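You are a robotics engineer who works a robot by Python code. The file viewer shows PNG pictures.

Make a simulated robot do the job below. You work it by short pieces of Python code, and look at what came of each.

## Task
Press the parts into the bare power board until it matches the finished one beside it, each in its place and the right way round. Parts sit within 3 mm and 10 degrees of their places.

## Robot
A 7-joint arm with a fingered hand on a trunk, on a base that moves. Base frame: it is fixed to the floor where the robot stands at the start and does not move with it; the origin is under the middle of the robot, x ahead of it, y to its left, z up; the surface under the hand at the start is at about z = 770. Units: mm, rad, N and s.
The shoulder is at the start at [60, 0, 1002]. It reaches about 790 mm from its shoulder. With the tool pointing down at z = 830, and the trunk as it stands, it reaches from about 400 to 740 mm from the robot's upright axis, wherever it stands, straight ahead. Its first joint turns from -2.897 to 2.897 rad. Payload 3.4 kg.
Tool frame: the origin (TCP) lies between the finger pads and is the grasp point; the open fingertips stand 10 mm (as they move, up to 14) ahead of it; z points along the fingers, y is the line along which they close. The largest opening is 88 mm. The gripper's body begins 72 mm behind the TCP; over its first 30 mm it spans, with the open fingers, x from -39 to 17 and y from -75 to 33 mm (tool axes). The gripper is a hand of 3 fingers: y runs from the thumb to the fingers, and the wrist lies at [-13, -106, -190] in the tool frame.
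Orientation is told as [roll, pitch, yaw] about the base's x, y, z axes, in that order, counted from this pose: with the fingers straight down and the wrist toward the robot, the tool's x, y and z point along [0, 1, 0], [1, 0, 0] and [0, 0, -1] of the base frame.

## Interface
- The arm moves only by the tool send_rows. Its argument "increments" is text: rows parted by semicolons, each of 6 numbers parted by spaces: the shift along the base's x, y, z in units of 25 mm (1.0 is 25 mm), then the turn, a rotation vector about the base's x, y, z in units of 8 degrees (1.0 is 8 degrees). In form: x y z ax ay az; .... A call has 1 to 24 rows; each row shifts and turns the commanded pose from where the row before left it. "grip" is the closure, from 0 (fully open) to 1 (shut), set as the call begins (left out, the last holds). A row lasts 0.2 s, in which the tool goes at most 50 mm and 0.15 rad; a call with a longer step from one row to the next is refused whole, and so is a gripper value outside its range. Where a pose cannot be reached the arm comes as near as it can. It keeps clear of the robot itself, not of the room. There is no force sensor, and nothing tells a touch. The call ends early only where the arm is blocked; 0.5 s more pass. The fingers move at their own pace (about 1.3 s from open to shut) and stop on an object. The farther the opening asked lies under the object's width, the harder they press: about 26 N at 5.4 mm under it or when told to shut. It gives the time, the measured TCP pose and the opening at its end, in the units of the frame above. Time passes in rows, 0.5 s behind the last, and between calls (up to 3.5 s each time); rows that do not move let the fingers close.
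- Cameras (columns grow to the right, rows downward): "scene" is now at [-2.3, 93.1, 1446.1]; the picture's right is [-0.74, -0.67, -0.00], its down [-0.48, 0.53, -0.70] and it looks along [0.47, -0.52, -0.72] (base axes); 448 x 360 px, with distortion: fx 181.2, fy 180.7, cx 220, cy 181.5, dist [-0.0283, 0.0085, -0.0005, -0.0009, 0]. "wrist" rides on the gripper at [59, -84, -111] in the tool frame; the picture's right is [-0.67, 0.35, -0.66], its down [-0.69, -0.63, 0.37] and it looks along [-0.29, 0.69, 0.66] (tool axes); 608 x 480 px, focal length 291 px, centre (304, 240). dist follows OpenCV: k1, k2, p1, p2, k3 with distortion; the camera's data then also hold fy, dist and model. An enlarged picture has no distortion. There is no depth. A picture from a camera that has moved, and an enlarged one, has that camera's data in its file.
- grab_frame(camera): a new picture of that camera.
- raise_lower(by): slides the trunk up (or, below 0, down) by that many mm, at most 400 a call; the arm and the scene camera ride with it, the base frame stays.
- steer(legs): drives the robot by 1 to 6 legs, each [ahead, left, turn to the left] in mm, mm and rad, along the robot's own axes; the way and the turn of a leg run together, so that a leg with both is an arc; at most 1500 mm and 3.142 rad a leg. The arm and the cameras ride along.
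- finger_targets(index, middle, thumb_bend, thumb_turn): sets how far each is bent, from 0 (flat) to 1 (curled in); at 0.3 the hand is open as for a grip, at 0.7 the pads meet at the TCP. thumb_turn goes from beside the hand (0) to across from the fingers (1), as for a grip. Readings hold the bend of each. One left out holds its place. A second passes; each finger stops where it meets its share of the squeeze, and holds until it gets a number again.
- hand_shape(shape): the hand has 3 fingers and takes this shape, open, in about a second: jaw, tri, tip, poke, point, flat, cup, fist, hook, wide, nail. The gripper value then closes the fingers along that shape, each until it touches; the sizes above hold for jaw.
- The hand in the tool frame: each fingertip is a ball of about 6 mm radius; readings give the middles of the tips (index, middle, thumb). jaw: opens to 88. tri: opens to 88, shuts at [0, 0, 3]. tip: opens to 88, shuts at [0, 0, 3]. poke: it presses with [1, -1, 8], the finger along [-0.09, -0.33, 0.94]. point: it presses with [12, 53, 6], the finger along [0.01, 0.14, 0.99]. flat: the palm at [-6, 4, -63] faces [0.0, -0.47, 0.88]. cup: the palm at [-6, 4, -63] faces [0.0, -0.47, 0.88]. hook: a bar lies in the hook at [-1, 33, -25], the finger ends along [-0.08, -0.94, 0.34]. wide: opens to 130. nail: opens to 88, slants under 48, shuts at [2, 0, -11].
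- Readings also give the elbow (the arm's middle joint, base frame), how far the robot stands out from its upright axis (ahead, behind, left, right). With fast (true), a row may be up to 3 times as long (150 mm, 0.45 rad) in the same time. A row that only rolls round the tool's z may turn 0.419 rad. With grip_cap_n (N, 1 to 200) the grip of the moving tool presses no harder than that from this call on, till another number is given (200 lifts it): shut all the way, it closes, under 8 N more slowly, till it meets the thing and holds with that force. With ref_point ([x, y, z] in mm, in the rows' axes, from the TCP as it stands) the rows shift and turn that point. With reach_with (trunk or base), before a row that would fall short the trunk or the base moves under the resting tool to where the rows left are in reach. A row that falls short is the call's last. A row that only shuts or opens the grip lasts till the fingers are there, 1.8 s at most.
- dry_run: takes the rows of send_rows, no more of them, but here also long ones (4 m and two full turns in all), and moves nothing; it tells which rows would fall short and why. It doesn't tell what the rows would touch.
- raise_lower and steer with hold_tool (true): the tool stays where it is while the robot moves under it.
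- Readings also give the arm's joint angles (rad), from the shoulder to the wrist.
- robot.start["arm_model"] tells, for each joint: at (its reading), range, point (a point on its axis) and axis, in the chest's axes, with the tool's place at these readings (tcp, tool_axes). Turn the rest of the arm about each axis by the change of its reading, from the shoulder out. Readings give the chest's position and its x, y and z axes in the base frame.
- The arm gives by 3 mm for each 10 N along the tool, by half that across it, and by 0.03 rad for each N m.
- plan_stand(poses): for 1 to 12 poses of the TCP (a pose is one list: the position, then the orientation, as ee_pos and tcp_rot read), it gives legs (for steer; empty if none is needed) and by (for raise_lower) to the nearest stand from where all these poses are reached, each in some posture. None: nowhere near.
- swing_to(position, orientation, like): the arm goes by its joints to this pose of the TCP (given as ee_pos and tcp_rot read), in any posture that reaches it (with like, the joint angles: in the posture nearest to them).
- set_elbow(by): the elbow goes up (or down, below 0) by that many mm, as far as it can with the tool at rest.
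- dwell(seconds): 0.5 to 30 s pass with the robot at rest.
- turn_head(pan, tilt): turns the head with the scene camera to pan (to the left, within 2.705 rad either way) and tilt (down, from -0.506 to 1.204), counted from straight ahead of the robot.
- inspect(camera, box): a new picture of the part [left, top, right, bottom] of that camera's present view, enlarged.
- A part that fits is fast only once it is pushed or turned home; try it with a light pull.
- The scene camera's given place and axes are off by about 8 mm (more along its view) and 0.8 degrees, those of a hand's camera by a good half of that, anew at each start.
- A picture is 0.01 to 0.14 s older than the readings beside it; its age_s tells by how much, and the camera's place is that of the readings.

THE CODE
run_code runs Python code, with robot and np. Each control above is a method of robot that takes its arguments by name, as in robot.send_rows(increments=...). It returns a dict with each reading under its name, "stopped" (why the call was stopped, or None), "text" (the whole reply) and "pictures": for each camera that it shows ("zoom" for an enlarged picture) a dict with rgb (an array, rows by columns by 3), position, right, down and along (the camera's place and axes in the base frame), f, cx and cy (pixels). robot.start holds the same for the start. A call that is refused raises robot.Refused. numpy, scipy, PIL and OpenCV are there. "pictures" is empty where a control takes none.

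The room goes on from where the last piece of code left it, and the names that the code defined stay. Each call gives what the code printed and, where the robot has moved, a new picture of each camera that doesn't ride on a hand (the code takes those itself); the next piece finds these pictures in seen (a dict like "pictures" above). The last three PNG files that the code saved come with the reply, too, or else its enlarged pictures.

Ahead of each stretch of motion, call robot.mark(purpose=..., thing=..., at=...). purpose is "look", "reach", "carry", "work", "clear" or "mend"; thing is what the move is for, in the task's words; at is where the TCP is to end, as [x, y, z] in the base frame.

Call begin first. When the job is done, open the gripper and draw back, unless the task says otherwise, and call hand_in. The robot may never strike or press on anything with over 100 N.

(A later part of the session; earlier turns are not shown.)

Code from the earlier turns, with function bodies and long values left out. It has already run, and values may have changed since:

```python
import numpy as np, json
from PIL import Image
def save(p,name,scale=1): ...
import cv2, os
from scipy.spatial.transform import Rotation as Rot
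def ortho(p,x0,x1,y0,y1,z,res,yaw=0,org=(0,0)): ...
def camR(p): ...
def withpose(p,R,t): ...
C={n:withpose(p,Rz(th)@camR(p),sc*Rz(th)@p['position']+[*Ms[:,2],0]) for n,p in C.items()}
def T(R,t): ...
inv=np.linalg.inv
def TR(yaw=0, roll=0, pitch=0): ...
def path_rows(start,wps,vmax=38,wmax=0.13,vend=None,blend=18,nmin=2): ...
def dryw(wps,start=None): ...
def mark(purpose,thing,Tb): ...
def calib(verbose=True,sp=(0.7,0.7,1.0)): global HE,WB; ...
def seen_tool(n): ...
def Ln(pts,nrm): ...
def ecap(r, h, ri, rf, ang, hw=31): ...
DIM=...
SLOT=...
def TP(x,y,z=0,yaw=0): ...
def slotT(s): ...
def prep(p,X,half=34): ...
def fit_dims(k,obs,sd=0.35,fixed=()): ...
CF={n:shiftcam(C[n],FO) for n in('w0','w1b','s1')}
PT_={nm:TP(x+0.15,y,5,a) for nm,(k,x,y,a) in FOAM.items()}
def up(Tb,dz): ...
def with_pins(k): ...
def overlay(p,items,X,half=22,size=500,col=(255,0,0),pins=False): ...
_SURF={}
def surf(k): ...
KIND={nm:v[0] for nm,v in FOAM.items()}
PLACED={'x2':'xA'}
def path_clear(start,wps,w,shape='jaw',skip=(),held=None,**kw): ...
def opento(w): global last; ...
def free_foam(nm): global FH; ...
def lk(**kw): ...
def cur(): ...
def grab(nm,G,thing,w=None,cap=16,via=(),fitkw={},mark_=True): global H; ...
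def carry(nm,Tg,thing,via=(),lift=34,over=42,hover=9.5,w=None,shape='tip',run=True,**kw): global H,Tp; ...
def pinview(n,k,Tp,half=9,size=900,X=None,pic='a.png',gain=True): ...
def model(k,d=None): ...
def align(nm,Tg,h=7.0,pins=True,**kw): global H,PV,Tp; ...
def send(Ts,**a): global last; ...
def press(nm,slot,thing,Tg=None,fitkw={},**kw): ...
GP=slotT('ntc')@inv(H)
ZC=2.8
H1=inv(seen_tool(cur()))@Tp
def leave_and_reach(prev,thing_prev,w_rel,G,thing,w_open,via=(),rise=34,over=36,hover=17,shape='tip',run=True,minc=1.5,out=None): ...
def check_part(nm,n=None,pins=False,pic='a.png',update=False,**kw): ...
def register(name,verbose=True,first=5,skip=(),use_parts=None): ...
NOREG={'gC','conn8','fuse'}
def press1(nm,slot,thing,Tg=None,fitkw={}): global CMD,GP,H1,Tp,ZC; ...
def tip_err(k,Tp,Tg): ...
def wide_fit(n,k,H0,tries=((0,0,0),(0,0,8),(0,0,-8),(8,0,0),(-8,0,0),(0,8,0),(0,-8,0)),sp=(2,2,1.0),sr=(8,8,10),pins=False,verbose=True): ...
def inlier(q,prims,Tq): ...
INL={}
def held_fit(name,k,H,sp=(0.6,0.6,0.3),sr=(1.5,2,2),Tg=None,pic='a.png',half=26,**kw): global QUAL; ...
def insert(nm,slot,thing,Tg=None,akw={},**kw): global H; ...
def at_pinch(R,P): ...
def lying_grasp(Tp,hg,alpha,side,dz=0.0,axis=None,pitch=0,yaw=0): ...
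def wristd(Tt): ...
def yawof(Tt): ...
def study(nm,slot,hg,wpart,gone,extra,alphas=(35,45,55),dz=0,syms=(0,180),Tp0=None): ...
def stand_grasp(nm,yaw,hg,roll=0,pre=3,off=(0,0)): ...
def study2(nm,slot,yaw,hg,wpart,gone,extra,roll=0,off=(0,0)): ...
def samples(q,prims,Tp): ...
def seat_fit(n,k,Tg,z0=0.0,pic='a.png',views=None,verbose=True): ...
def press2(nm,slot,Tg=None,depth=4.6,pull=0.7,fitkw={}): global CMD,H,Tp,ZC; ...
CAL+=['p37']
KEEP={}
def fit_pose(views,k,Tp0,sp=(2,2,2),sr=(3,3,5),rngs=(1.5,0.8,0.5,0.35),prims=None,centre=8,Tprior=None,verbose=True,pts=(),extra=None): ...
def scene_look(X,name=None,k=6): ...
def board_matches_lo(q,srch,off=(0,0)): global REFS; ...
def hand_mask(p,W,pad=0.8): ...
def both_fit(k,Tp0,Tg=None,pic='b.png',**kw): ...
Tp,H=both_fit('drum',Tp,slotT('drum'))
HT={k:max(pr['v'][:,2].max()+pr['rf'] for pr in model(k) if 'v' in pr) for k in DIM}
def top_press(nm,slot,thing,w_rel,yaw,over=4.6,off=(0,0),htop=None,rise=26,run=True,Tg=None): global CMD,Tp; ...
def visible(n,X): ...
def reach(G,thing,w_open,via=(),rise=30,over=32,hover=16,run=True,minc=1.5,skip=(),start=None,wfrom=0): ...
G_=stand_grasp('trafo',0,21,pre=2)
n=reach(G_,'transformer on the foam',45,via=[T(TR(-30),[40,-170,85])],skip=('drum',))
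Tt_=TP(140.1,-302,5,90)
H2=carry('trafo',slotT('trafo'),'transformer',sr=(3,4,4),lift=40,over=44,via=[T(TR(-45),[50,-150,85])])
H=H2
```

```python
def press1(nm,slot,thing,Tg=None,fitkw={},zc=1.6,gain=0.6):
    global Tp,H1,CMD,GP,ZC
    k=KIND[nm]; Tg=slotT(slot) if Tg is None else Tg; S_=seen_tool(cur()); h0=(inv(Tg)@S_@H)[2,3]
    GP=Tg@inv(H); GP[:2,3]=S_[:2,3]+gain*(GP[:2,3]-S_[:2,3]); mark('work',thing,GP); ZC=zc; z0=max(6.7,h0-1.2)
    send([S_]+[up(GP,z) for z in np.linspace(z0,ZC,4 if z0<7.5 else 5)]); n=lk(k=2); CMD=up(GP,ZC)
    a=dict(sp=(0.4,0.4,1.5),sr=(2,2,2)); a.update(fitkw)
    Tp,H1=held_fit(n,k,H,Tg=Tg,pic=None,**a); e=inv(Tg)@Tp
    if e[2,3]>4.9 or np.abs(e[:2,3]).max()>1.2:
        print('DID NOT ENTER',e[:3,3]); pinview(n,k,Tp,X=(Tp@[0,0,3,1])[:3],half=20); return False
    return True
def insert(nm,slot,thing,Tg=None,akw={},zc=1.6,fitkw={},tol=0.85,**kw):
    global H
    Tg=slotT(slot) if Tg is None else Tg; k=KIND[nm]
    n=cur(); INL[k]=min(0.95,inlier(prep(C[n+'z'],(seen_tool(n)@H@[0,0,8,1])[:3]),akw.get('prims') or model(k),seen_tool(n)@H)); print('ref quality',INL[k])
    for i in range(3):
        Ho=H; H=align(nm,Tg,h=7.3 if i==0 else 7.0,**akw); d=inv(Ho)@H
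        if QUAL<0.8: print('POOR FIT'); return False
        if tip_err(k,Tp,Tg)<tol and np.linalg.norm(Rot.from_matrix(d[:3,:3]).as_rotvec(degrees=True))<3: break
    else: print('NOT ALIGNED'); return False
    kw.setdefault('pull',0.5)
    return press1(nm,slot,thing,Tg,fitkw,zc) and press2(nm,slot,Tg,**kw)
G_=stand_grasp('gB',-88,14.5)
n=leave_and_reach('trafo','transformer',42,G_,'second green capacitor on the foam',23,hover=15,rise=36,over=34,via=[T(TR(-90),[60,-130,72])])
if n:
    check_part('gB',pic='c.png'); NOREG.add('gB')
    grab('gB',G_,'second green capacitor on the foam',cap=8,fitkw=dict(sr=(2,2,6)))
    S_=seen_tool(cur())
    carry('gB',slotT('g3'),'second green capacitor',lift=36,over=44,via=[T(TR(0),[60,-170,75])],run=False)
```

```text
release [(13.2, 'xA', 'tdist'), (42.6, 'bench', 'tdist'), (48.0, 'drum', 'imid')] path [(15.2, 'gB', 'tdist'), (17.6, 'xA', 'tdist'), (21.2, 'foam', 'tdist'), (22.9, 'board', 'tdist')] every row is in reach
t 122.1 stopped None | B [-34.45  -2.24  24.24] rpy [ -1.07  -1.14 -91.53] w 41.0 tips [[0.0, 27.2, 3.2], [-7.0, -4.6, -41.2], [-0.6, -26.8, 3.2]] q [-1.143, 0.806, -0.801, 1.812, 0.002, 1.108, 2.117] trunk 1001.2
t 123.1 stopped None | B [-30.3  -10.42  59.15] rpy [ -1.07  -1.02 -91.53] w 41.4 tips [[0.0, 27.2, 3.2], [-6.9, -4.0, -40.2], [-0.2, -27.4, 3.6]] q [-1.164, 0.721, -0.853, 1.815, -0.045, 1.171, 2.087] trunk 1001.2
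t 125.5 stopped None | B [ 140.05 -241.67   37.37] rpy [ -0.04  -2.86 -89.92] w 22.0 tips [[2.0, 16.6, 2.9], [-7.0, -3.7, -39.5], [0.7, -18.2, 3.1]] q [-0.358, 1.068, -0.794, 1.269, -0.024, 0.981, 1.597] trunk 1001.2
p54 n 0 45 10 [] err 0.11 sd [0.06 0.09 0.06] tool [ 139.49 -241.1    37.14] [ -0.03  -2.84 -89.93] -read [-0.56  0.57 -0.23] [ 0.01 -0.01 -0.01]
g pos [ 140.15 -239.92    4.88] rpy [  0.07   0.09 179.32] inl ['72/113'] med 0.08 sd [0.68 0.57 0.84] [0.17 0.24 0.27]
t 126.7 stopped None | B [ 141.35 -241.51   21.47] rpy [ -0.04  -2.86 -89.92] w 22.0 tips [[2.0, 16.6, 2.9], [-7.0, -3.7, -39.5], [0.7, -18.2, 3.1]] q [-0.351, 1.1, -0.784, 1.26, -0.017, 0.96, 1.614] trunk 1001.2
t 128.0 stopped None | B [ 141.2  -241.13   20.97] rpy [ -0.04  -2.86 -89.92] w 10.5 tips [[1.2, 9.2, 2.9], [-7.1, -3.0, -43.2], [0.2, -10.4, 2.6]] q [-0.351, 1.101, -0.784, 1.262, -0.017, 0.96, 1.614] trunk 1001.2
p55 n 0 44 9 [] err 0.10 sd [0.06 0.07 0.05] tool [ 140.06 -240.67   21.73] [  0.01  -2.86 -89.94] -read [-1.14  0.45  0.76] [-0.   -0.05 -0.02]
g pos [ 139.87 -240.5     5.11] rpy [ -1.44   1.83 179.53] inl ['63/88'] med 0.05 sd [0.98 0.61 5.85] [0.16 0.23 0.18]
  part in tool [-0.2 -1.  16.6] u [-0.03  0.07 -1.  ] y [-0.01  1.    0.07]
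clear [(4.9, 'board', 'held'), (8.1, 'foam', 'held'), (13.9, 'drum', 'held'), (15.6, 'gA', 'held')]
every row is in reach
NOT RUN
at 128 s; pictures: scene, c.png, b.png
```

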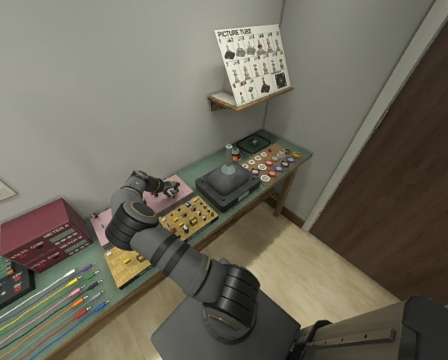

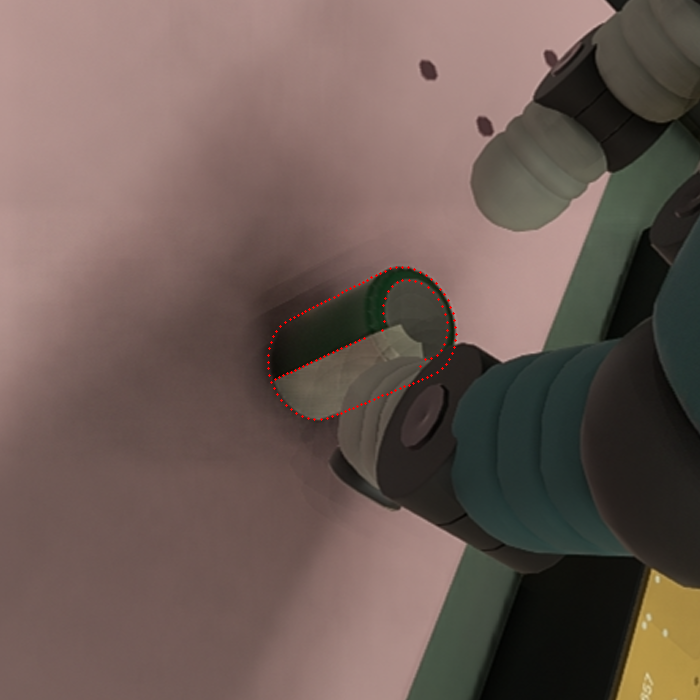

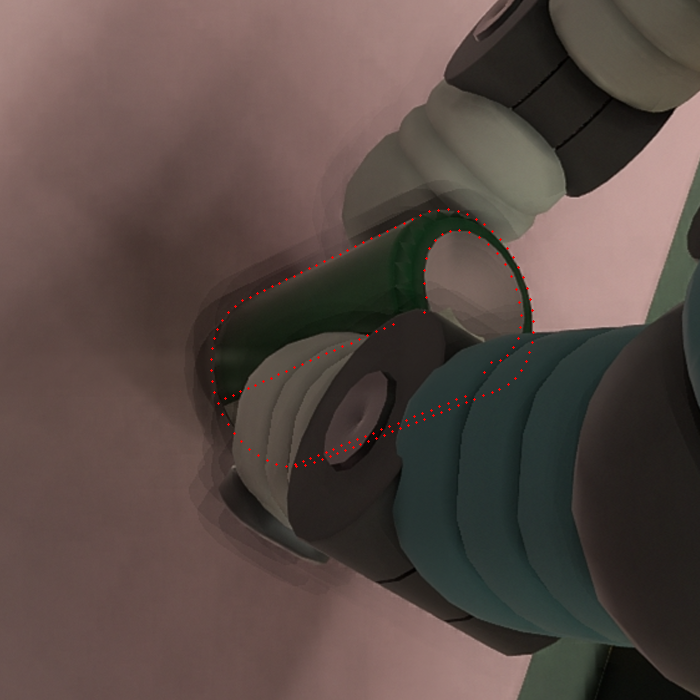

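```python
H2=carry('gB',slotT('g3'),'second green capacitor',lift=36,over=44,via=[T(TR(0),[60,-170,75])],sp=(0.8,0.8,0.3),sr=(4,4,6),prims=with_pins('g'))
PV=pinview(cur(),'g',Tp,X=(Tp@[0,0,5,1])[:3],half=18,pic='a.png')
qs=scene_look(Tp[:3,3]); save(overlay(qs,[('g',Tp)],Tp[:3,3],half=30,size=700,pins=True),'b.png')
```

```text
clear [(4.9, 'board', 'held'), (8.1, 'foam', 'held'), (13.9, 'drum', 'held'), (15.6, 'gA', 'held')]
every row is in reach
t 135.4 stopped None | B [-34.83 -86.43  27.03] rpy [-1.8  -4.36 90.67] w 9.4 tips [[1.2, 9.2, 2.9], [-7.2, -1.9, -49.4], [0.2, -10.4, 2.6]] q [1.429, 1.227, 1.33, 2.051, -0.616, 0.853, -1.335] trunk 1002.0
p56 n 244 24 12 [] err 0.10 sd [0.02 0.02 0.03] tool [-34.63 -85.4   27.34] [-1.83 -4.27 90.59] -read [0.2  1.04 0.31] [-0.09 -0.04 -0.09]
g pos [-32.93 -85.1   10.71] rpy [ 0.7  -1.18  0.33] inl ['65/90'] med 0.05 sd [0.77 0.45 3.93] [0.15 0.27 0.27]
  quality 0.69 in-hand change [ 0.98  0.05 -0.02] [ 0.71 -1.18  0.37]
  pin tips minus holes [[1.18, 0.97, 4.75], [1.21, 0.97, 4.68]]
scene matches 126 err 0.05179956524621586
at 135 s; pictures: scene, a.png, b.png
```

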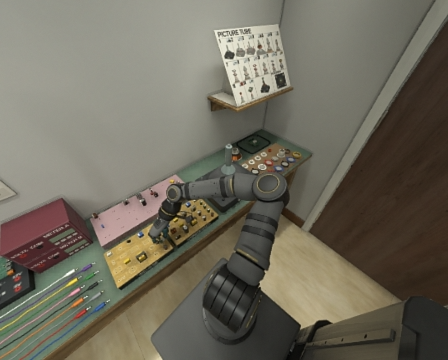

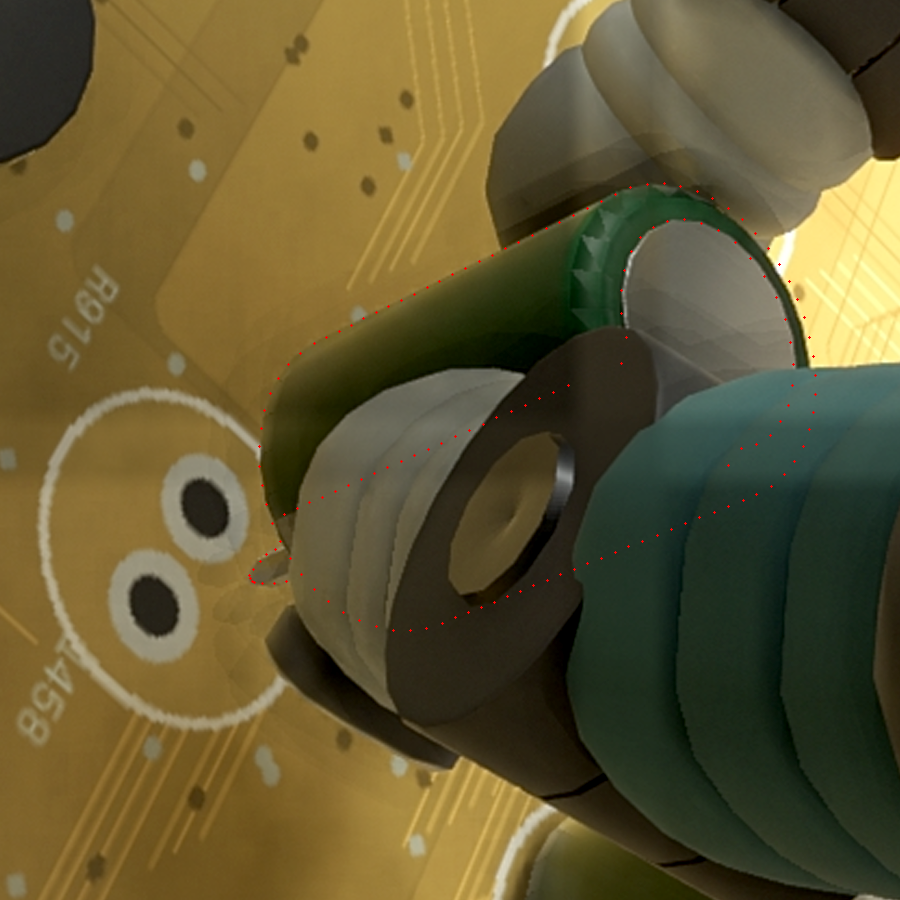

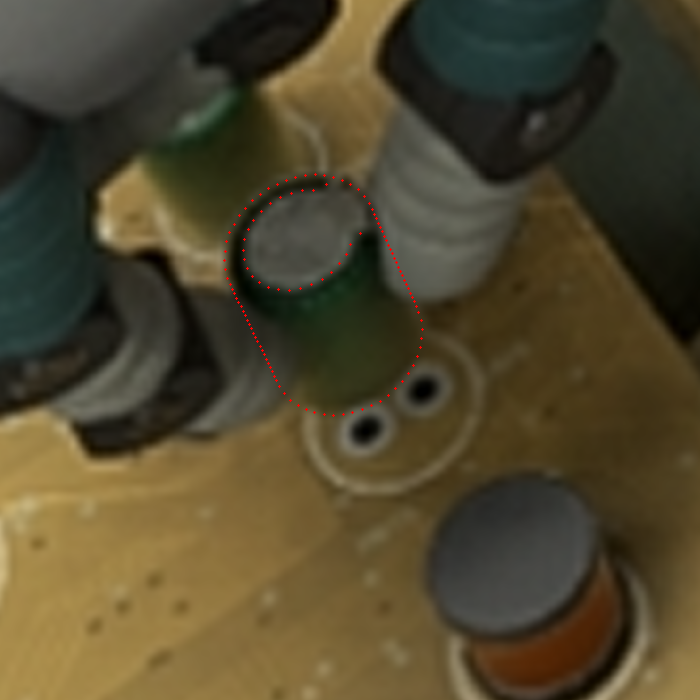

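```python
_ecap0=ecap
def ecap(r,h,ri,rf,ang,hw=31):
    P=_ecap0(r,h,ri,rf,ang,hw); a=np.arange(48)*2*np.pi/48; c=0.17*r+0.25
    prof=[(r-0.6,0),(r-0.18,0.18),(r,0.6)]+[(r-c+c*np.cos(t),h-c+c*np.sin(t)) for t in np.radians([0,30,60,90])]
    P[0]=dict(v=np.array([[q*np.cos(t),q*np.sin(t),z] for q,z in prof for t in a]),rf=0.0); return P
H=H2
print(insert('gB','g3','second green capacitor',akw=dict(prims=with_pins('g')),fitkw=dict(sr=(2,2,5))))
```

```text
ref quality 0.7978723404255319
t 136.7 stopped None | B [-35.61 -86.62  23.73] rpy [-0.77 -3.73 90.56] w 9.4 tips [[1.2, 9.2, 2.9], [-7.2, -1.9, -49.4], [0.2, -10.4, 2.6]] q [1.415, 1.227, 1.318, 2.037, -0.614, 0.862, -1.33] trunk 1002.0
p57 n 236 24 12 [] err 0.10 sd [0.02 0.02 0.03] tool [-34.99 -86.3   23.9 ] [-0.83 -3.83 90.5 ] -read [0.62 0.32 0.17] [ 0.1  -0.07 -0.07]
g pos [-33.55 -86.13   7.25] rpy [ 0.19 -0.24  0.33] inl ['74/93'] med 0.05 sd [0.5  0.38 0.6 ] [0.1  0.17 0.16]
  quality 0.80 in-hand change [0.03 0.01 0.01] [-0.06 -0.06  0.01]
  pin tips minus holes [[0.46, -0.11, 1.26], [0.49, -0.11, 1.24]]
t 138.0 stopped None | B [-36.12 -85.68  20.33] rpy [-0.65 -3.56 89.93] w 9.3 tips [[1.2, 9.2, 2.9], [-7.2, -1.9, -49.4], [1.9, -10.2, 1.6]] q [1.407, 1.222, 1.304, 2.042, -0.621, 0.846, -1.318] trunk 1002.0
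p58 n 198 22 12 [] err 0.09 sd [0.03 0.03 0.04] tool [-35.81 -85.22  19.96] [-0.59 -3.48 89.95] -read [ 0.31  0.45 -0.38] [-0.08  0.06  0.03]
g pos [-34.14 -85.25   4.31] rpy [-0.76 -1.34  0.18] inl ['64/79'] med 0.04 sd [1.06 0.59 4.85] [0.19 0.35 0.33]
  quality 0.82 in-hand change [ 0.31 -0.09  1.02] [-0.59 -1.35  0.37]
  pin tips minus holes [[-0.0, 0.67, -1.72], [0.01, 0.67, -1.65]]
t 139.9 stopped None | B [-36.69 -86.85  16.23] rpy [-0.54 -3.56 90.04] w 8.5 tips [[-0.7, 10.8, 3.1], [-7.2, -1.9, -49.4], [1.9, -10.2, 1.6]] q [1.403, 1.227, 1.295, 2.039, -0.623, 0.843, -1.323] trunk 1001.8
p59 n 189 23 12 [] err 0.09 sd [0.02 0.02 0.04] tool [-35.39 -85.53  16.18] [-0.52 -3.47 90.01] -read [ 1.3   1.32 -0.05] [-0.09  0.02 -0.03]
SEAT g [-0.13  0.08  0.28] [-0.58 -0.03  0.34] quality 0.78
hand below command 0.98
True
at 140 s; pictures: scene, a.png
```

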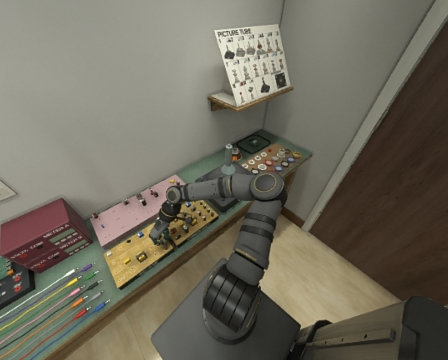

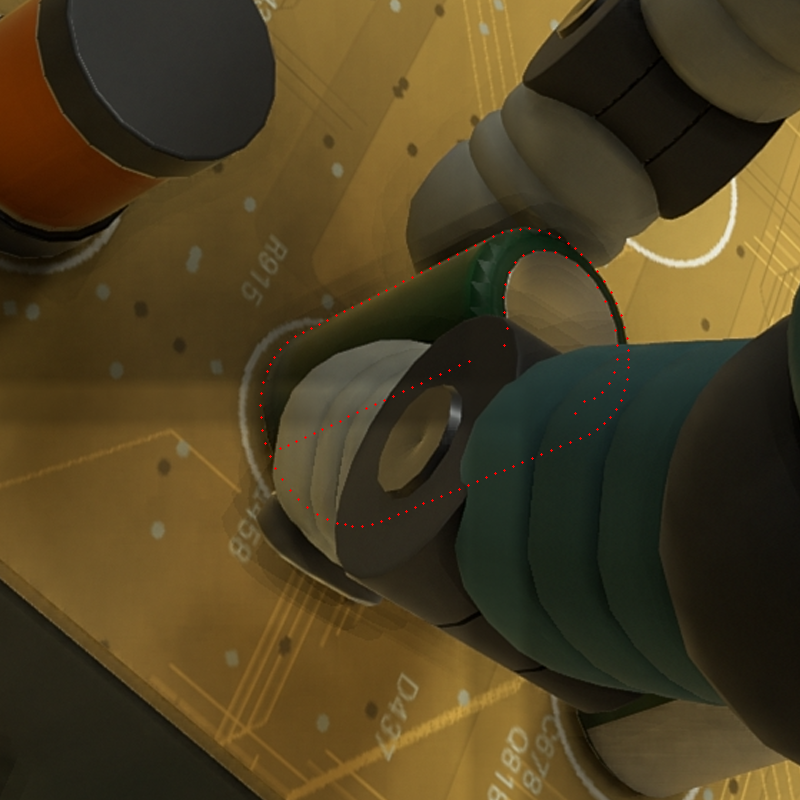

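```python
G_=stand_grasp('bA',-25,19)
n=leave_and_reach('gB','second green capacitor',22,G_,'brown capacitor on the foam',27,hover=15,rise=34,over=34,via=[T(TR(30),[80,-200,72])])
if n:
    check_part('bA',pic='c.png'); NOREG.add('bA')
    grab('bA',G_,'brown capacitor on the foam',cap=8,fitkw=dict(sr=(2,2,6)))
    H2=carry('bA',slotT('b2'),'brown capacitor',lift=38,over=46,via=[T(TR(65),[70,-180,85])],sp=(0.8,0.8,0.3),sr=(4,4,6),prims=with_pins('b'))
    if H2 is not None: PV=pinview(cur(),'b',Tp,X=(Tp@[0,0,7,1])[:3],half=22,pic='a.png')
```

```text
release [(16.5, 'gA', 'mcurl'), (16.7, 'drum', 'tdist'), (17.3, 'F_choke', 'tprox')] path [(7.2, 'bA', 'tdist'), (16.1, 'board', 'tdist'), (19.8, 'drum', 'tdist'), (20.7, 'F_choke', 'tprox')] every row is in reach
t 141.6 stopped None | B [-35.78 -86.04  18.53] rpy [-0.54 -3.56 90.04] w 19.8 tips [[0.3, 16.7, 3.9], [-6.2, -2.3, -41.1], [-0.3, -16.8, 3.3]] q [1.405, 1.225, 1.297, 2.04, -0.623, 0.843, -1.323] trunk 1002.0
t 142.7 stopped None | B [-29.4  -90.85  51.33] rpy [-0.54 -3.51 87.47] w 20.1 tips [[0.3, 16.7, 3.9], [-8.0, -3.2, -40.2], [-0.3, -18.2, 3.5]] q [1.447, 1.168, 1.381, 2.04, -0.564, 0.88, -1.278] trunk 1001.9
t 146.7 stopped None | B [ 196.27 -304.25   42.18] rpy [  0.07  -2.82 -27.01] w 23.9 tips [[0.1, 19.0, 4.0], [-7.7, -3.3, -39.1], [0.2, -19.7, 3.3]] q [0.4, 0.815, -0.003, 1.4, -0.456, 0.267, 0.59] trunk 1001.5
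p60 n 0 0 11 ['bA', 'xB'] err 0.10 sd [0.13 0.14 0.1 ] tool [ 197.03 -303.14   41.43] [  0.11  -2.84 -27.09] -read [ 0.76  1.11 -0.75] [ 0.02 -0.03 -0.07]
b pos [ 195.29 -302.34    5.04] rpy [   0.65    0.31 -179.69] inl ['109/112'] med 0.05 sd [0.34 0.39 1.28] [0.15 0.19 0.27]
t 147.6 stopped None | B [ 194.75 -301.5    28.08] rpy [  0.07  -2.88 -26.67] w 23.9 tips [[0.1, 19.0, 4.0], [-7.7, -3.3, -39.1], [0.2, -19.7, 3.3]] q [0.391, 0.838, -0.021, 1.412, -0.461, 0.227, 0.599] trunk 1001.5
t 149.0 stopped None | B [ 194.74 -301.41   27.88] rpy [  0.19  -2.94 -26.5 ] w 11.9 tips [[1.0, 11.3, 3.7], [-7.0, -2.5, -44.9], [-0.3, -11.6, 1.5]] q [0.391, 0.838, -0.021, 1.414, -0.461, 0.227, 0.599] trunk 1001.5
p61 n 0 0 11 ['xB'] err 0.19 sd [0.11 0.12 0.1 ] tool [ 194.66 -303.03   26.6 ] [  0.13  -2.91 -26.57] -read [-0.09 -1.63 -1.28] [-0.04  0.05 -0.08]
b pos [ 195.5  -303.07    5.17] rpy [  0.72  -0.26 177.14] inl ['92/132'] med 0.04 sd [0.57 0.54 2.04] [0.16 0.22 0.18]
  part in tool [ 0.29 -0.31 21.44] u [ 0.02  0.05 -1.  ] y [-0.92  0.4   0.01]
clear [(3.5, 'board', 'held'), (6.8, 'foam', 'held'), (22.6, 'gB', 'tIP'), (24.0, 'trafo', 'held')]
every row is in reach
t 155.9 stopped None | B [-53.75 -44.52  31.03] rpy [  0.84  -3.02 156.05] w 12.0 tips [[1.0, 11.3, 3.7], [-6.2, -1.7, -49.3], [-0.3, -11.6, 1.5]] q [0.887, 1.318, 1.321, 1.672, -0.682, 1.573, -1.97] trunk 1000.8
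p62 n 278 8 0 [] err 0.09 sd [0.05 0.02 0.03] tool [-54.93 -44.2   30.67] [  0.81  -3.09 156.07] -read [-1.18  0.32 -0.36] [0.06 0.05 0.02]
b pos [-56.08 -45.28   9.31] rpy [-0.91  0.91  3.58] inl ['111/142'] med 0.03 sd [0.33 0.34 1.81] [0.14 0.19 0.25]
  quality 0.77 in-hand change [-0.13 -0.88  0.07] [-1.11  0.71  3.77]
  pin tips minus holes [[-1.4, 0.61, 3.25], [-0.93, 0.63, 3.37]]
at 156 s; pictures: scene, c.png, b.png, a.png
```

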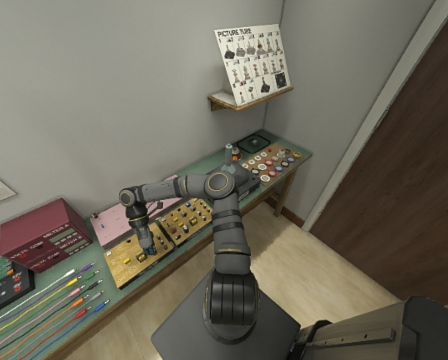

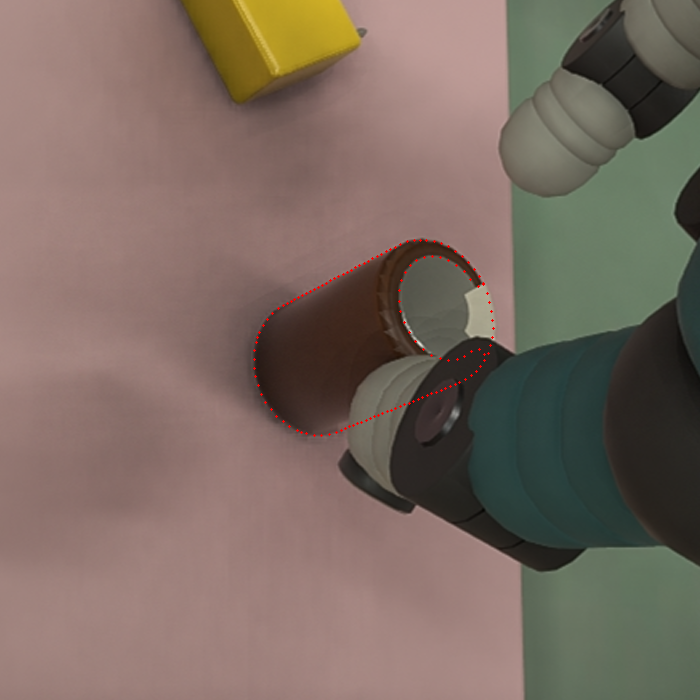

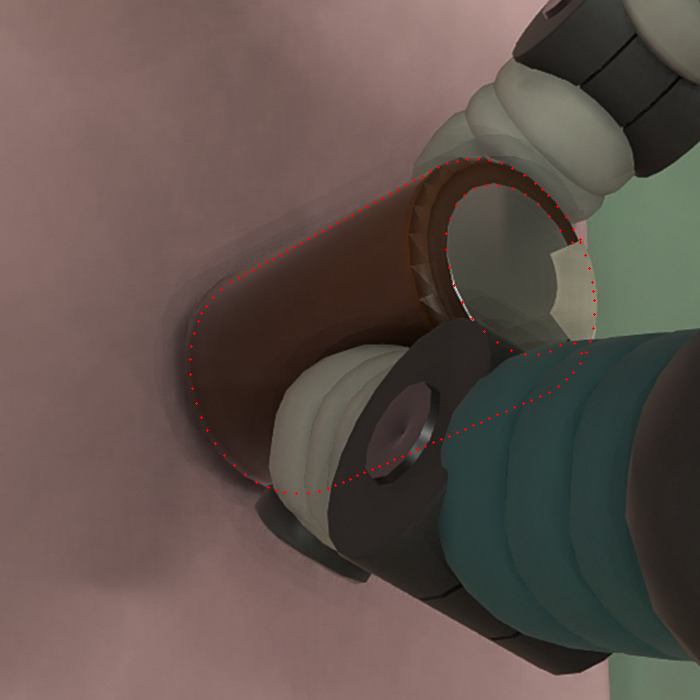

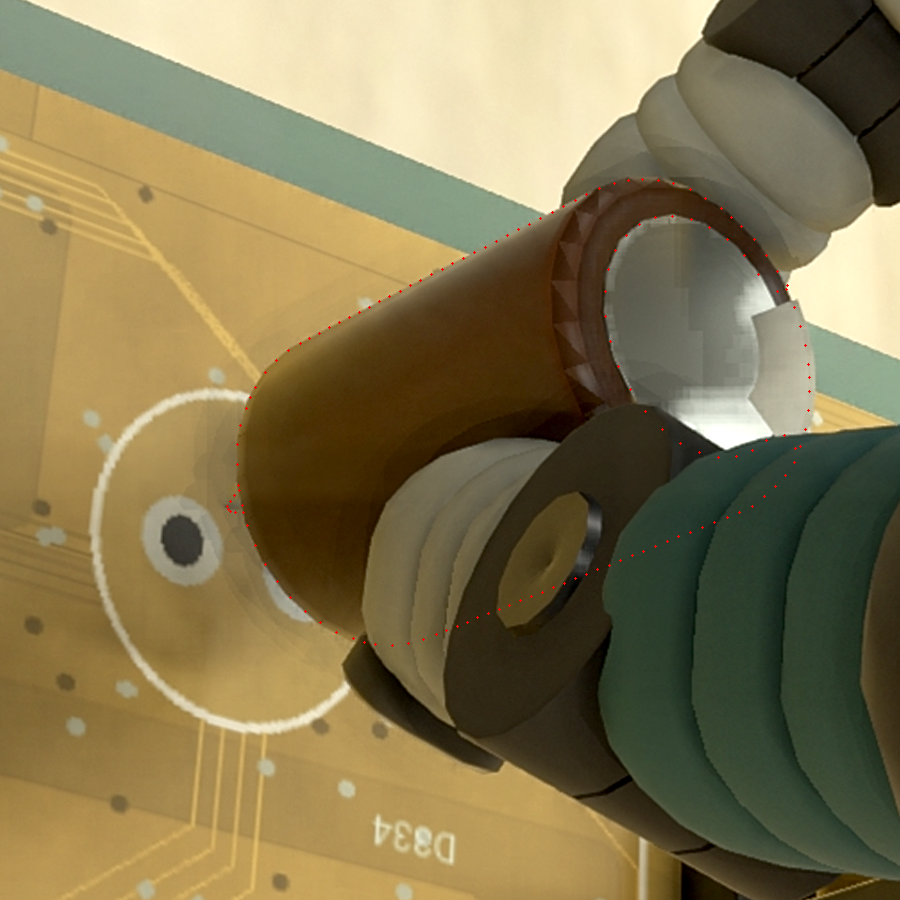

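```python
def topview(p,k,Tq,r=None,res=0.03,size=None):
    """the part's top face, squared up, with marks every 10 degrees"""
    r=r or DIM[k][0]+2; h=DIM[k][1]; Ti=inv(Tq); q=withpose(p,Ti[:3,:3]@camR(p),(Ti@np.r_[p['position'],1])[:3])
    A=ortho(q,-r,r,-r,r,h,res).astype(np.float32); lo,hi=np.percentile(A,1),np.percentile(A,99.5); A=(((A-lo)/(hi-lo)).clip(0,1)**0.8*255).astype(np.uint8).copy()
    ang={'g':-90,'b':90,'big':0}[k]; c=r/res
    for a in(ang-35,ang+35):
        for rr in np.arange(2,r,0.5): cv2.circle(A,(int(c-rr*np.sin(np.radians(a))/res),int(c-rr*np.cos(np.radians(a))/res)),2,(255,0,0),-1)
    return A
qs=scene_look(Tp[:3,3])
Image.fromarray(np.hstack([topview(C[cur()+'z'],'b',Tp),topview(qs,'b',Tp)])).save('a.png')
```

```text
scene matches 96 err 0.05350081878576757
at 156 s; pictures: a.png
```

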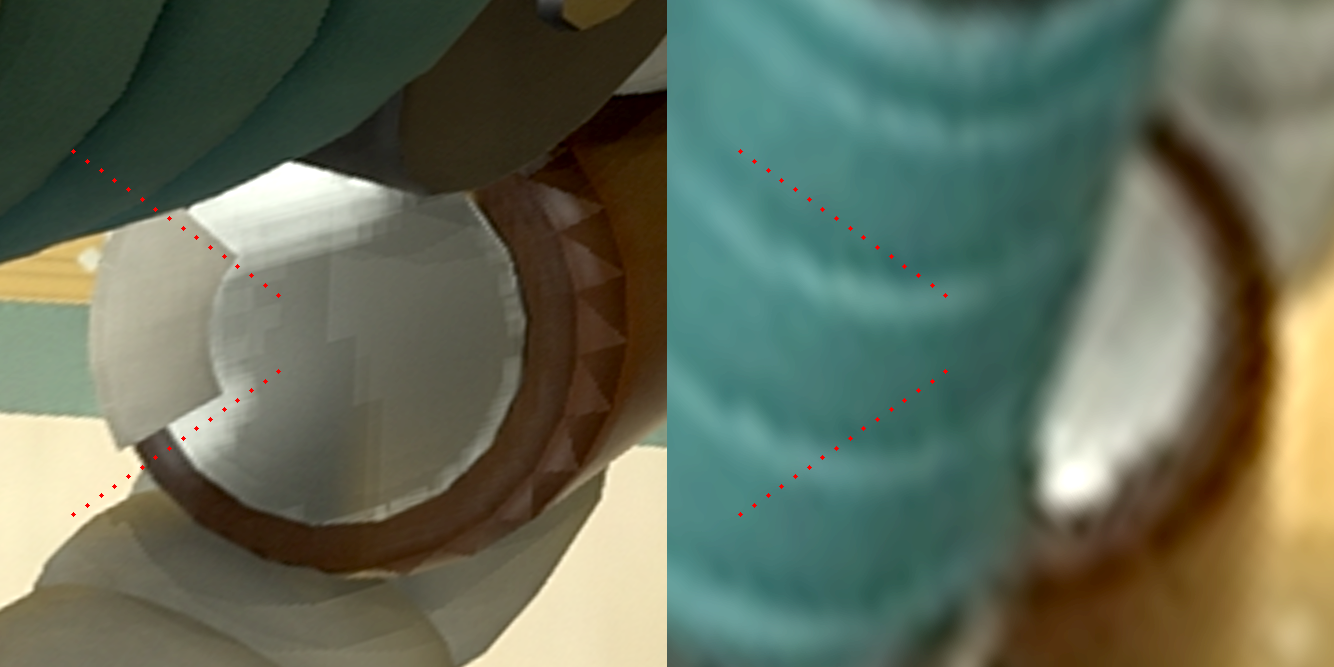

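```python
_ecap1=ecap
def ecap(r,h,ri,rf,ang,hw=35):
    P=_ecap1(r,h,ri,rf,ang,hw)[:2]
    for s in(-1,1):
        a=np.radians(ang+s*hw); e=np.array([np.cos(a),np.sin(a),0])
        P.append(Ln([e*r+[0,0,1],e*r+[0,0,h-1.5]],e)); P.append(Ln([e*r*0.5+[0,0,h+0.1],e*(r-0.9)+[0,0,h+0.1]],[0,0,1]))
    return P
Tp,H=held_fit(cur(),'b',H2@TP(0,0,0,-5.6),sp=(0.4,0.4,0.2),sr=(1,1,2),rngs=(0.5,0.3),Tg=slotT('b2'),pic=None)
Image.fromarray(topview(C[cur()+'z'],'b',Tp)).save('b.png')
print(insert('bA','b2','brown capacitor',fitkw=dict(sr=(2,2,3)),depth=5.0))
```

```text
b pos [-56.07 -45.32   9.37] rpy [-1.    0.92 -2.02] inl ['111/137'] med 0.03 sd [0.29 0.33 1.18] [0.12 0.13 0.17]
  quality 0.79 in-hand change [ 0.01 -0.04  0.06] [-0.01  0.1   0.  ]
  pin tips minus holes [[-1.04, 0.58, 3.31], [-1.3, 0.58, 3.44]]
ref quality 0.7883211678832117
t 156.9 stopped None | B [-54.16 -47.09  29.93] rpy [ -0.25  -2.5  158.05] w 12.0 tips [[1.0, 11.3, 3.7], [-6.2, -1.7, -49.3], [-0.3, -11.6, 1.5]] q [0.894, 1.333, 1.339, 1.674, -0.707, 1.585, -1.995] trunk 999.8
p63 n 279 9 0 [] err 0.08 sd [0.04 0.02 0.03] tool [-53.78 -44.95  29.18] [ -0.23  -2.51 157.97] -read [ 0.38  2.14 -0.75] [-0.01  0.01 -0.09]
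b pos [-54.53 -45.83   7.9 ] rpy [-0.21  0.06 -0.15] inl ['110/137'] med 0.03 sd [0.28 0.3  0.56] [0.11 0.13 0.16]
  quality 0.80 in-hand change [ 0.01 -0.01  0.05] [0.04 0.07 0.02]
  pin tips minus holes [[0.47, 0.15, 1.88], [0.45, 0.15, 1.91]]
t 158.1 stopped None | B [-52.65 -47.01  23.13] rpy [ -0.76  -2.28 158.17] w 12.1 tips [[0.7, 12.2, 2.2], [-6.2, -1.7, -49.3], [-0.2, -11.2, 2.8]] q [0.899, 1.339, 1.332, 1.682, -0.716, 1.569, -2.004] trunk 999.9
p64 n 269 9 0 [] err 0.07 sd [0.05 0.02 0.03] tool [-54.39 -45.26  24.39] [ -0.78  -2.31 158.1 ] -read [-1.74  1.76  1.26] [ 0.03  0.03 -0.07]
b pos [-55.2  -46.07   4.28] rpy [-0.03  0.18 -0.2 ] inl ['113/136'] med 0.03 sd [0.35 0.36 1.22] [0.2  0.23 0.31]
  quality 0.82 in-hand change [-0.19 -0.08  1.18] [-0.25  0.5  -0.17]
  pin tips minus holes [[-0.2, -0.07, -1.72], [-0.23, -0.07, -1.72]]
t 159.9 stopped None | B [-54.45 -46.21  21.93] rpy [ -0.7   -2.28 158.05] w 12.2 tips [[0.7, 12.2, 2.2], [-6.7, -1.2, -50.1], [1.4, -12.0, 1.9]] q [0.897, 1.342, 1.325, 1.684, -0.719, 1.562, -2.007] trunk 999.6
p65 n 264 9 0 [] err 0.07 sd [0.05 0.02 0.03] tool [-54.5  -44.92  20.82] [ -0.73  -2.32 158.12] -read [-0.05  1.3  -1.11] [0.04 0.03 0.07]
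SEAT b [ 0.03 -0.    0.15] [ 0.58 -0.04  0.43] quality 0.80
hand below command 0.96
True
at 160 s; pictures: scene, b.png, a.png
```

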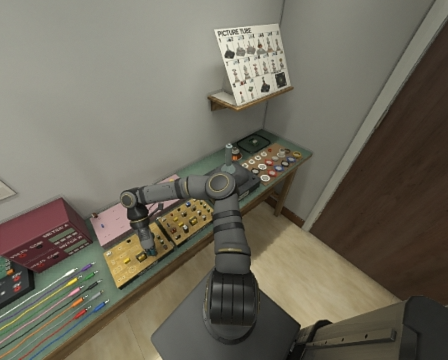

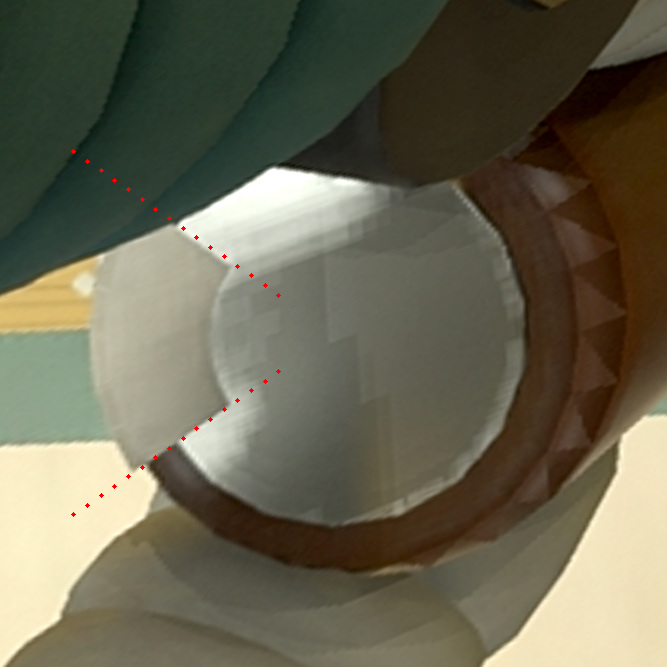

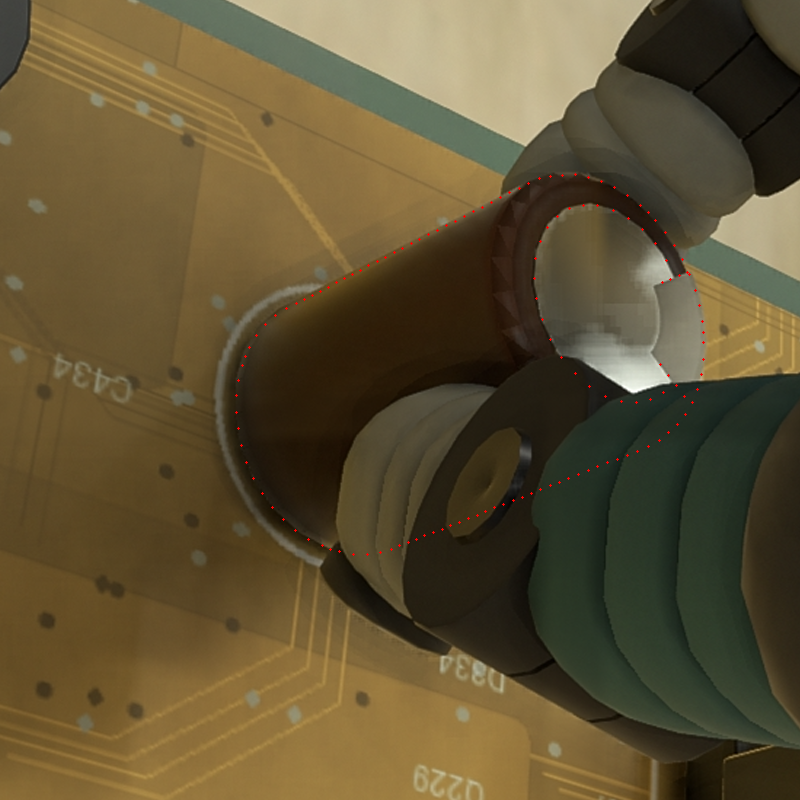

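```python
CAL+=['p39','p48','p54','p56','p62','p46']
d0=inv(seen_tool(cur()))@CMD; calib(); CMD=seen_tool(cur())@d0
G_=stand_grasp('big',50,25.5)
n=leave_and_reach('bA','brown capacitor',25,G_,'big black capacitor on the foam',33,hover=16,rise=36,over=34)
if n:
    check_part('big',pic='c.png'); NOREG.add('big')
    grab('big',G_,'big black capacitor on the foam',cap=8,fitkw=dict(sr=(2,2,6)))
    H2=carry('big',slotT('big'),'big black capacitor',lift=44,over=50,sp=(0.8,0.8,0.3),sr=(4,4,6))
    if H2 is not None: Image.fromarray(topview(C[cur()+'z'],'big',Tp,res=0.04)).save('b.png')
```

```text
HE [  54.59  -85.72 -103.29] [0.15 0.04 0.15] WB [347.42 -95.81 769.39] [   0.11    0.51 -115.16] rms [0.6  0.55 0.56 1.34 0.99 1.07]
release [(18.2, 'gB', 'tIP'), (20.7, 'trafo', 'mcurl'), (24.8, 'gA', 'tprox')] path [(7.5, 'big', 'tdist'), (20.5, 'gB', 'tdist'), (21.2, 'board', 'tdist'), (26.7, 'hsB', 'itip')] every row is in reach
t 161.4 stopped None | B [-54.72 -45.88  22.48] rpy [ -0.69  -2.26 158.09] w 24.9 tips [[0.1, 18.5, 2.9], [-7.0, -4.1, -41.4], [0.4, -18.3, 2.3]] q [0.897, 1.34, 1.325, 1.684, -0.719, 1.562, -2.005] trunk 999.8
t 162.4 stopped None | B [-49.94 -48.24  56.89] rpy [ -0.7   -2.26 156.6 ] w 24.9 tips [[0.1, 18.5, 2.9], [-6.4, -3.1, -39.7], [0.4, -18.3, 2.3]] q [0.916, 1.285, 1.381, 1.67, -0.654, 1.609, -1.979] trunk 999.8
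t 166.5 stopped None | B [ 195.21 -116.32   49.52] rpy [-0.14 -3.22 48.37] w 32.6 tips [[-0.2, 22.1, 3.3], [-6.4, -3.1, -39.7], [-0.6, -23.5, 1.4]] q [0.864, 1.225, 1.091, 1.215, -0.536, 0.719, -0.838] trunk 1002.9
p66 n 0 0 13 ['big', 'bridge', 'choke'] err 0.15 sd [0.12 0.11 0.11] tool [ 195.65 -116.03   49.  ] [-0.11 -3.22 48.38] -read [ 0.44  0.29 -0.52] [0.02 0.03 0.02]
big pos [ 195.51 -116.1     5.19] rpy [-0.72  0.15 89.72] inl ['166/209'] med 0.07 sd [0.25 0.22 0.64] [0.11 0.2  0.22]
t 167.5 stopped None | B [ 195.79 -116.06   33.92] rpy [-0.08 -2.71 48.31] w 32.6 tips [[-0.2, 22.1, 3.3], [-6.4, -3.1, -39.7], [-0.6, -23.5, 1.4]] q [0.848, 1.25, 1.07, 1.204, -0.543, 0.703, -0.845] trunk 1002.9
t 169.1 stopped None | B [ 195.7  -116.17   33.72] rpy [-0.08 -2.71 48.31] w 18.6 tips [[0.7, 13.6, 3.0], [-7.0, -2.4, -45.7], [-0.9, -15.2, 1.7]] q [0.848, 1.251, 1.07, 1.204, -0.543, 0.702, -0.845] trunk 1002.9
p67 n 0 0 13 ['bridge', 'choke'] err 0.11 sd [0.11 0.1  0.1 ] tool [ 195.91 -115.79   33.17] [-0.08 -2.69 48.38] -read [ 0.2   0.38 -0.54] [-0.02  0.01  0.07]
big pos [ 195.61 -115.89    5.21] rpy [ 0.16  0.54 91.55] inl ['147/195'] med 0.06 sd [0.25 0.19 0.75] [0.08 0.16 0.16]
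  part in tool [ 0.2  -1.58 27.92] u [ 0.    0.06 -1.  ] y [ 0.73 -0.68 -0.04]
clear [(3.5, 'board', 'held'), (6.8, 'foam', 'held'), (13.9, 'trafo', 'itip'), (21.1, 'xA', 'held')]
every row is in reach
t 174.0 stopped None | B [-52.26  45.92  38.68] rpy [ -0.04  -3.35 -43.02] w 18.5 tips [[0.7, 13.6, 3.0], [-7.4, -1.8, -49.3], [-0.9, -15.2, 1.7]] q [-1.592, 0.649, -0.99, 2.157, -0.302, 0.62, 1.827] trunk 1001.4
p68 n 352 0 13 [] err 0.10 sd [0.04 0.03 0.04] tool [-52.06  44.28  38.39] [ -0.09  -3.33 -43.09] -read [ 0.2  -1.63 -0.29] [-0.02  0.05 -0.07]
big pos [-51.92  44.71  10.29] rpy [-0.89  0.3   0.53] inl ['177/197'] med 0.08 sd [0.24 0.19 0.73] [0.08 0.18 0.19]
  quality 0.86 in-hand change [ 0.01  0.35 -0.13] [-0.61  0.22  0.46]
  pin tips minus holes [[0.05, -0.33, 4.26], [0.05, -0.43, 4.32]]
at 174 s; pictures: scene, c.png, a.png, b.png
```

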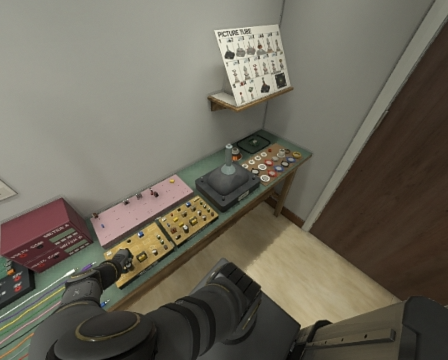

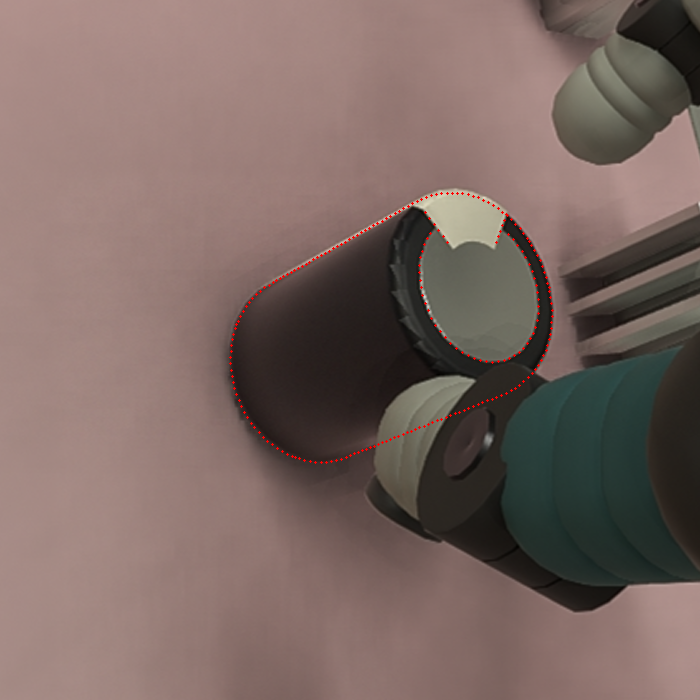

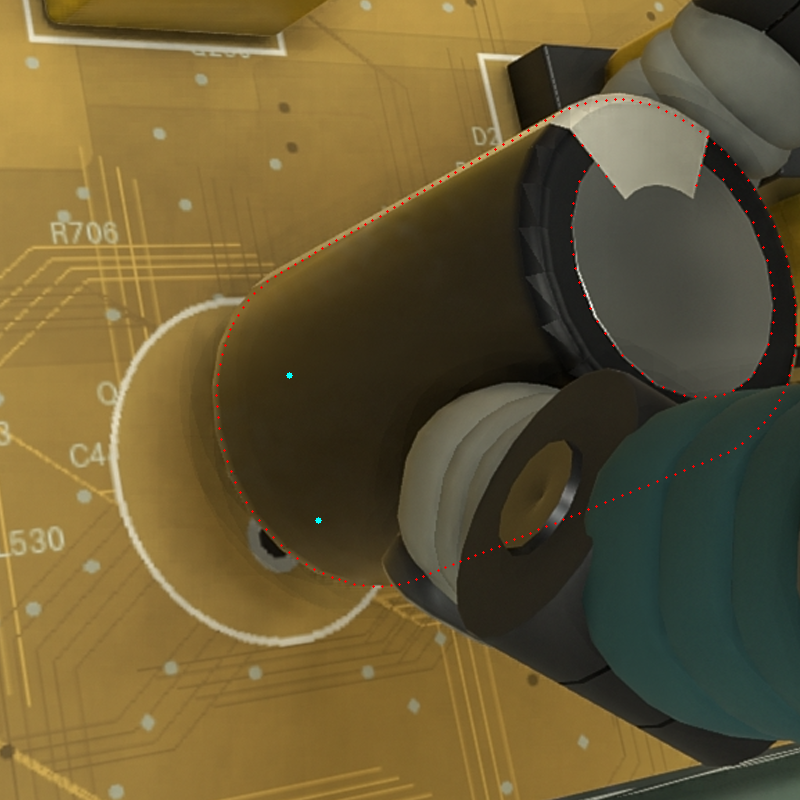

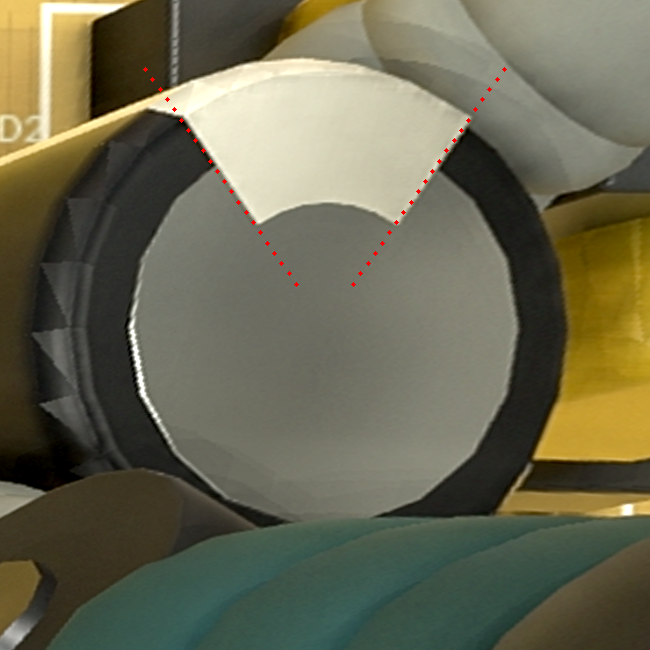

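```python
H=H2
print(insert('big','big','big black capacitor',fitkw=dict(sr=(2,2,3)),depth=5.0))
```

```text
ref quality 0.8629441624365483
t 175.0 stopped None | B [-52.92  44.63  35.58] rpy [  0.76  -2.89 -44.  ] w 18.5 tips [[0.7, 13.6, 3.0], [-7.4, -1.8, -49.3], [-0.9, -15.2, 1.7]] q [-1.588, 0.651, -0.986, 2.162, -0.291, 0.609, 1.841] trunk 1001.4
p69 n 351 1 13 [] err 0.10 sd [0.04 0.03 0.04] tool [-52.78  44.34  35.8 ] [  0.67  -2.92 -43.96] -read [ 0.14 -0.3   0.22] [-0.08  0.04  0.03]
big pos [-52.47  45.06   7.64] rpy [-0.15 -0.05 -0.26] inl ['178/197'] med 0.06 sd [0.22 0.18 0.47] [0.07 0.14 0.14]
  quality 0.87 in-hand change [ 0.05 -0.12 -0.07] [-0.1  -0.13  0.04]
  pin tips minus holes [[-0.46, 0.02, 1.65], [-0.46, 0.06, 1.64]]
t 176.1 stopped None | B [-51.9   44.55  31.08] rpy [  1.28  -3.06 -43.54] w 18.6 tips [[0.7, 13.6, 3.0], [-7.4, -1.8, -49.3], [-0.9, -15.2, 1.7]] q [-1.588, 0.665, -0.983, 2.169, -0.291, 0.581, 1.848] trunk 1001.5
p70 n 324 0 11 [] err 0.09 sd [0.04 0.03 0.05] tool [-52.42  44.35  31.76] [  1.2   -2.99 -43.49] -read [-0.52 -0.19  0.68] [-0.01  0.11  0.04]
big pos [-52.24  45.2    5.05] rpy [-1.1   0.25  0.36] inl ['170/194'] med 0.03 sd [0.22 0.19 0.71] [0.09 0.18 0.21]
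  quality 0.86 in-hand change [-0.31 -0.03  1.44] [-1.28  0.72  0.13]
  pin tips minus holes [[-0.27, 0.12, -0.97], [-0.27, 0.05, -0.93]]
DID NOT ENTER [-0.24  0.2   5.05]
False
at 176 s; pictures: scene, a.png
```

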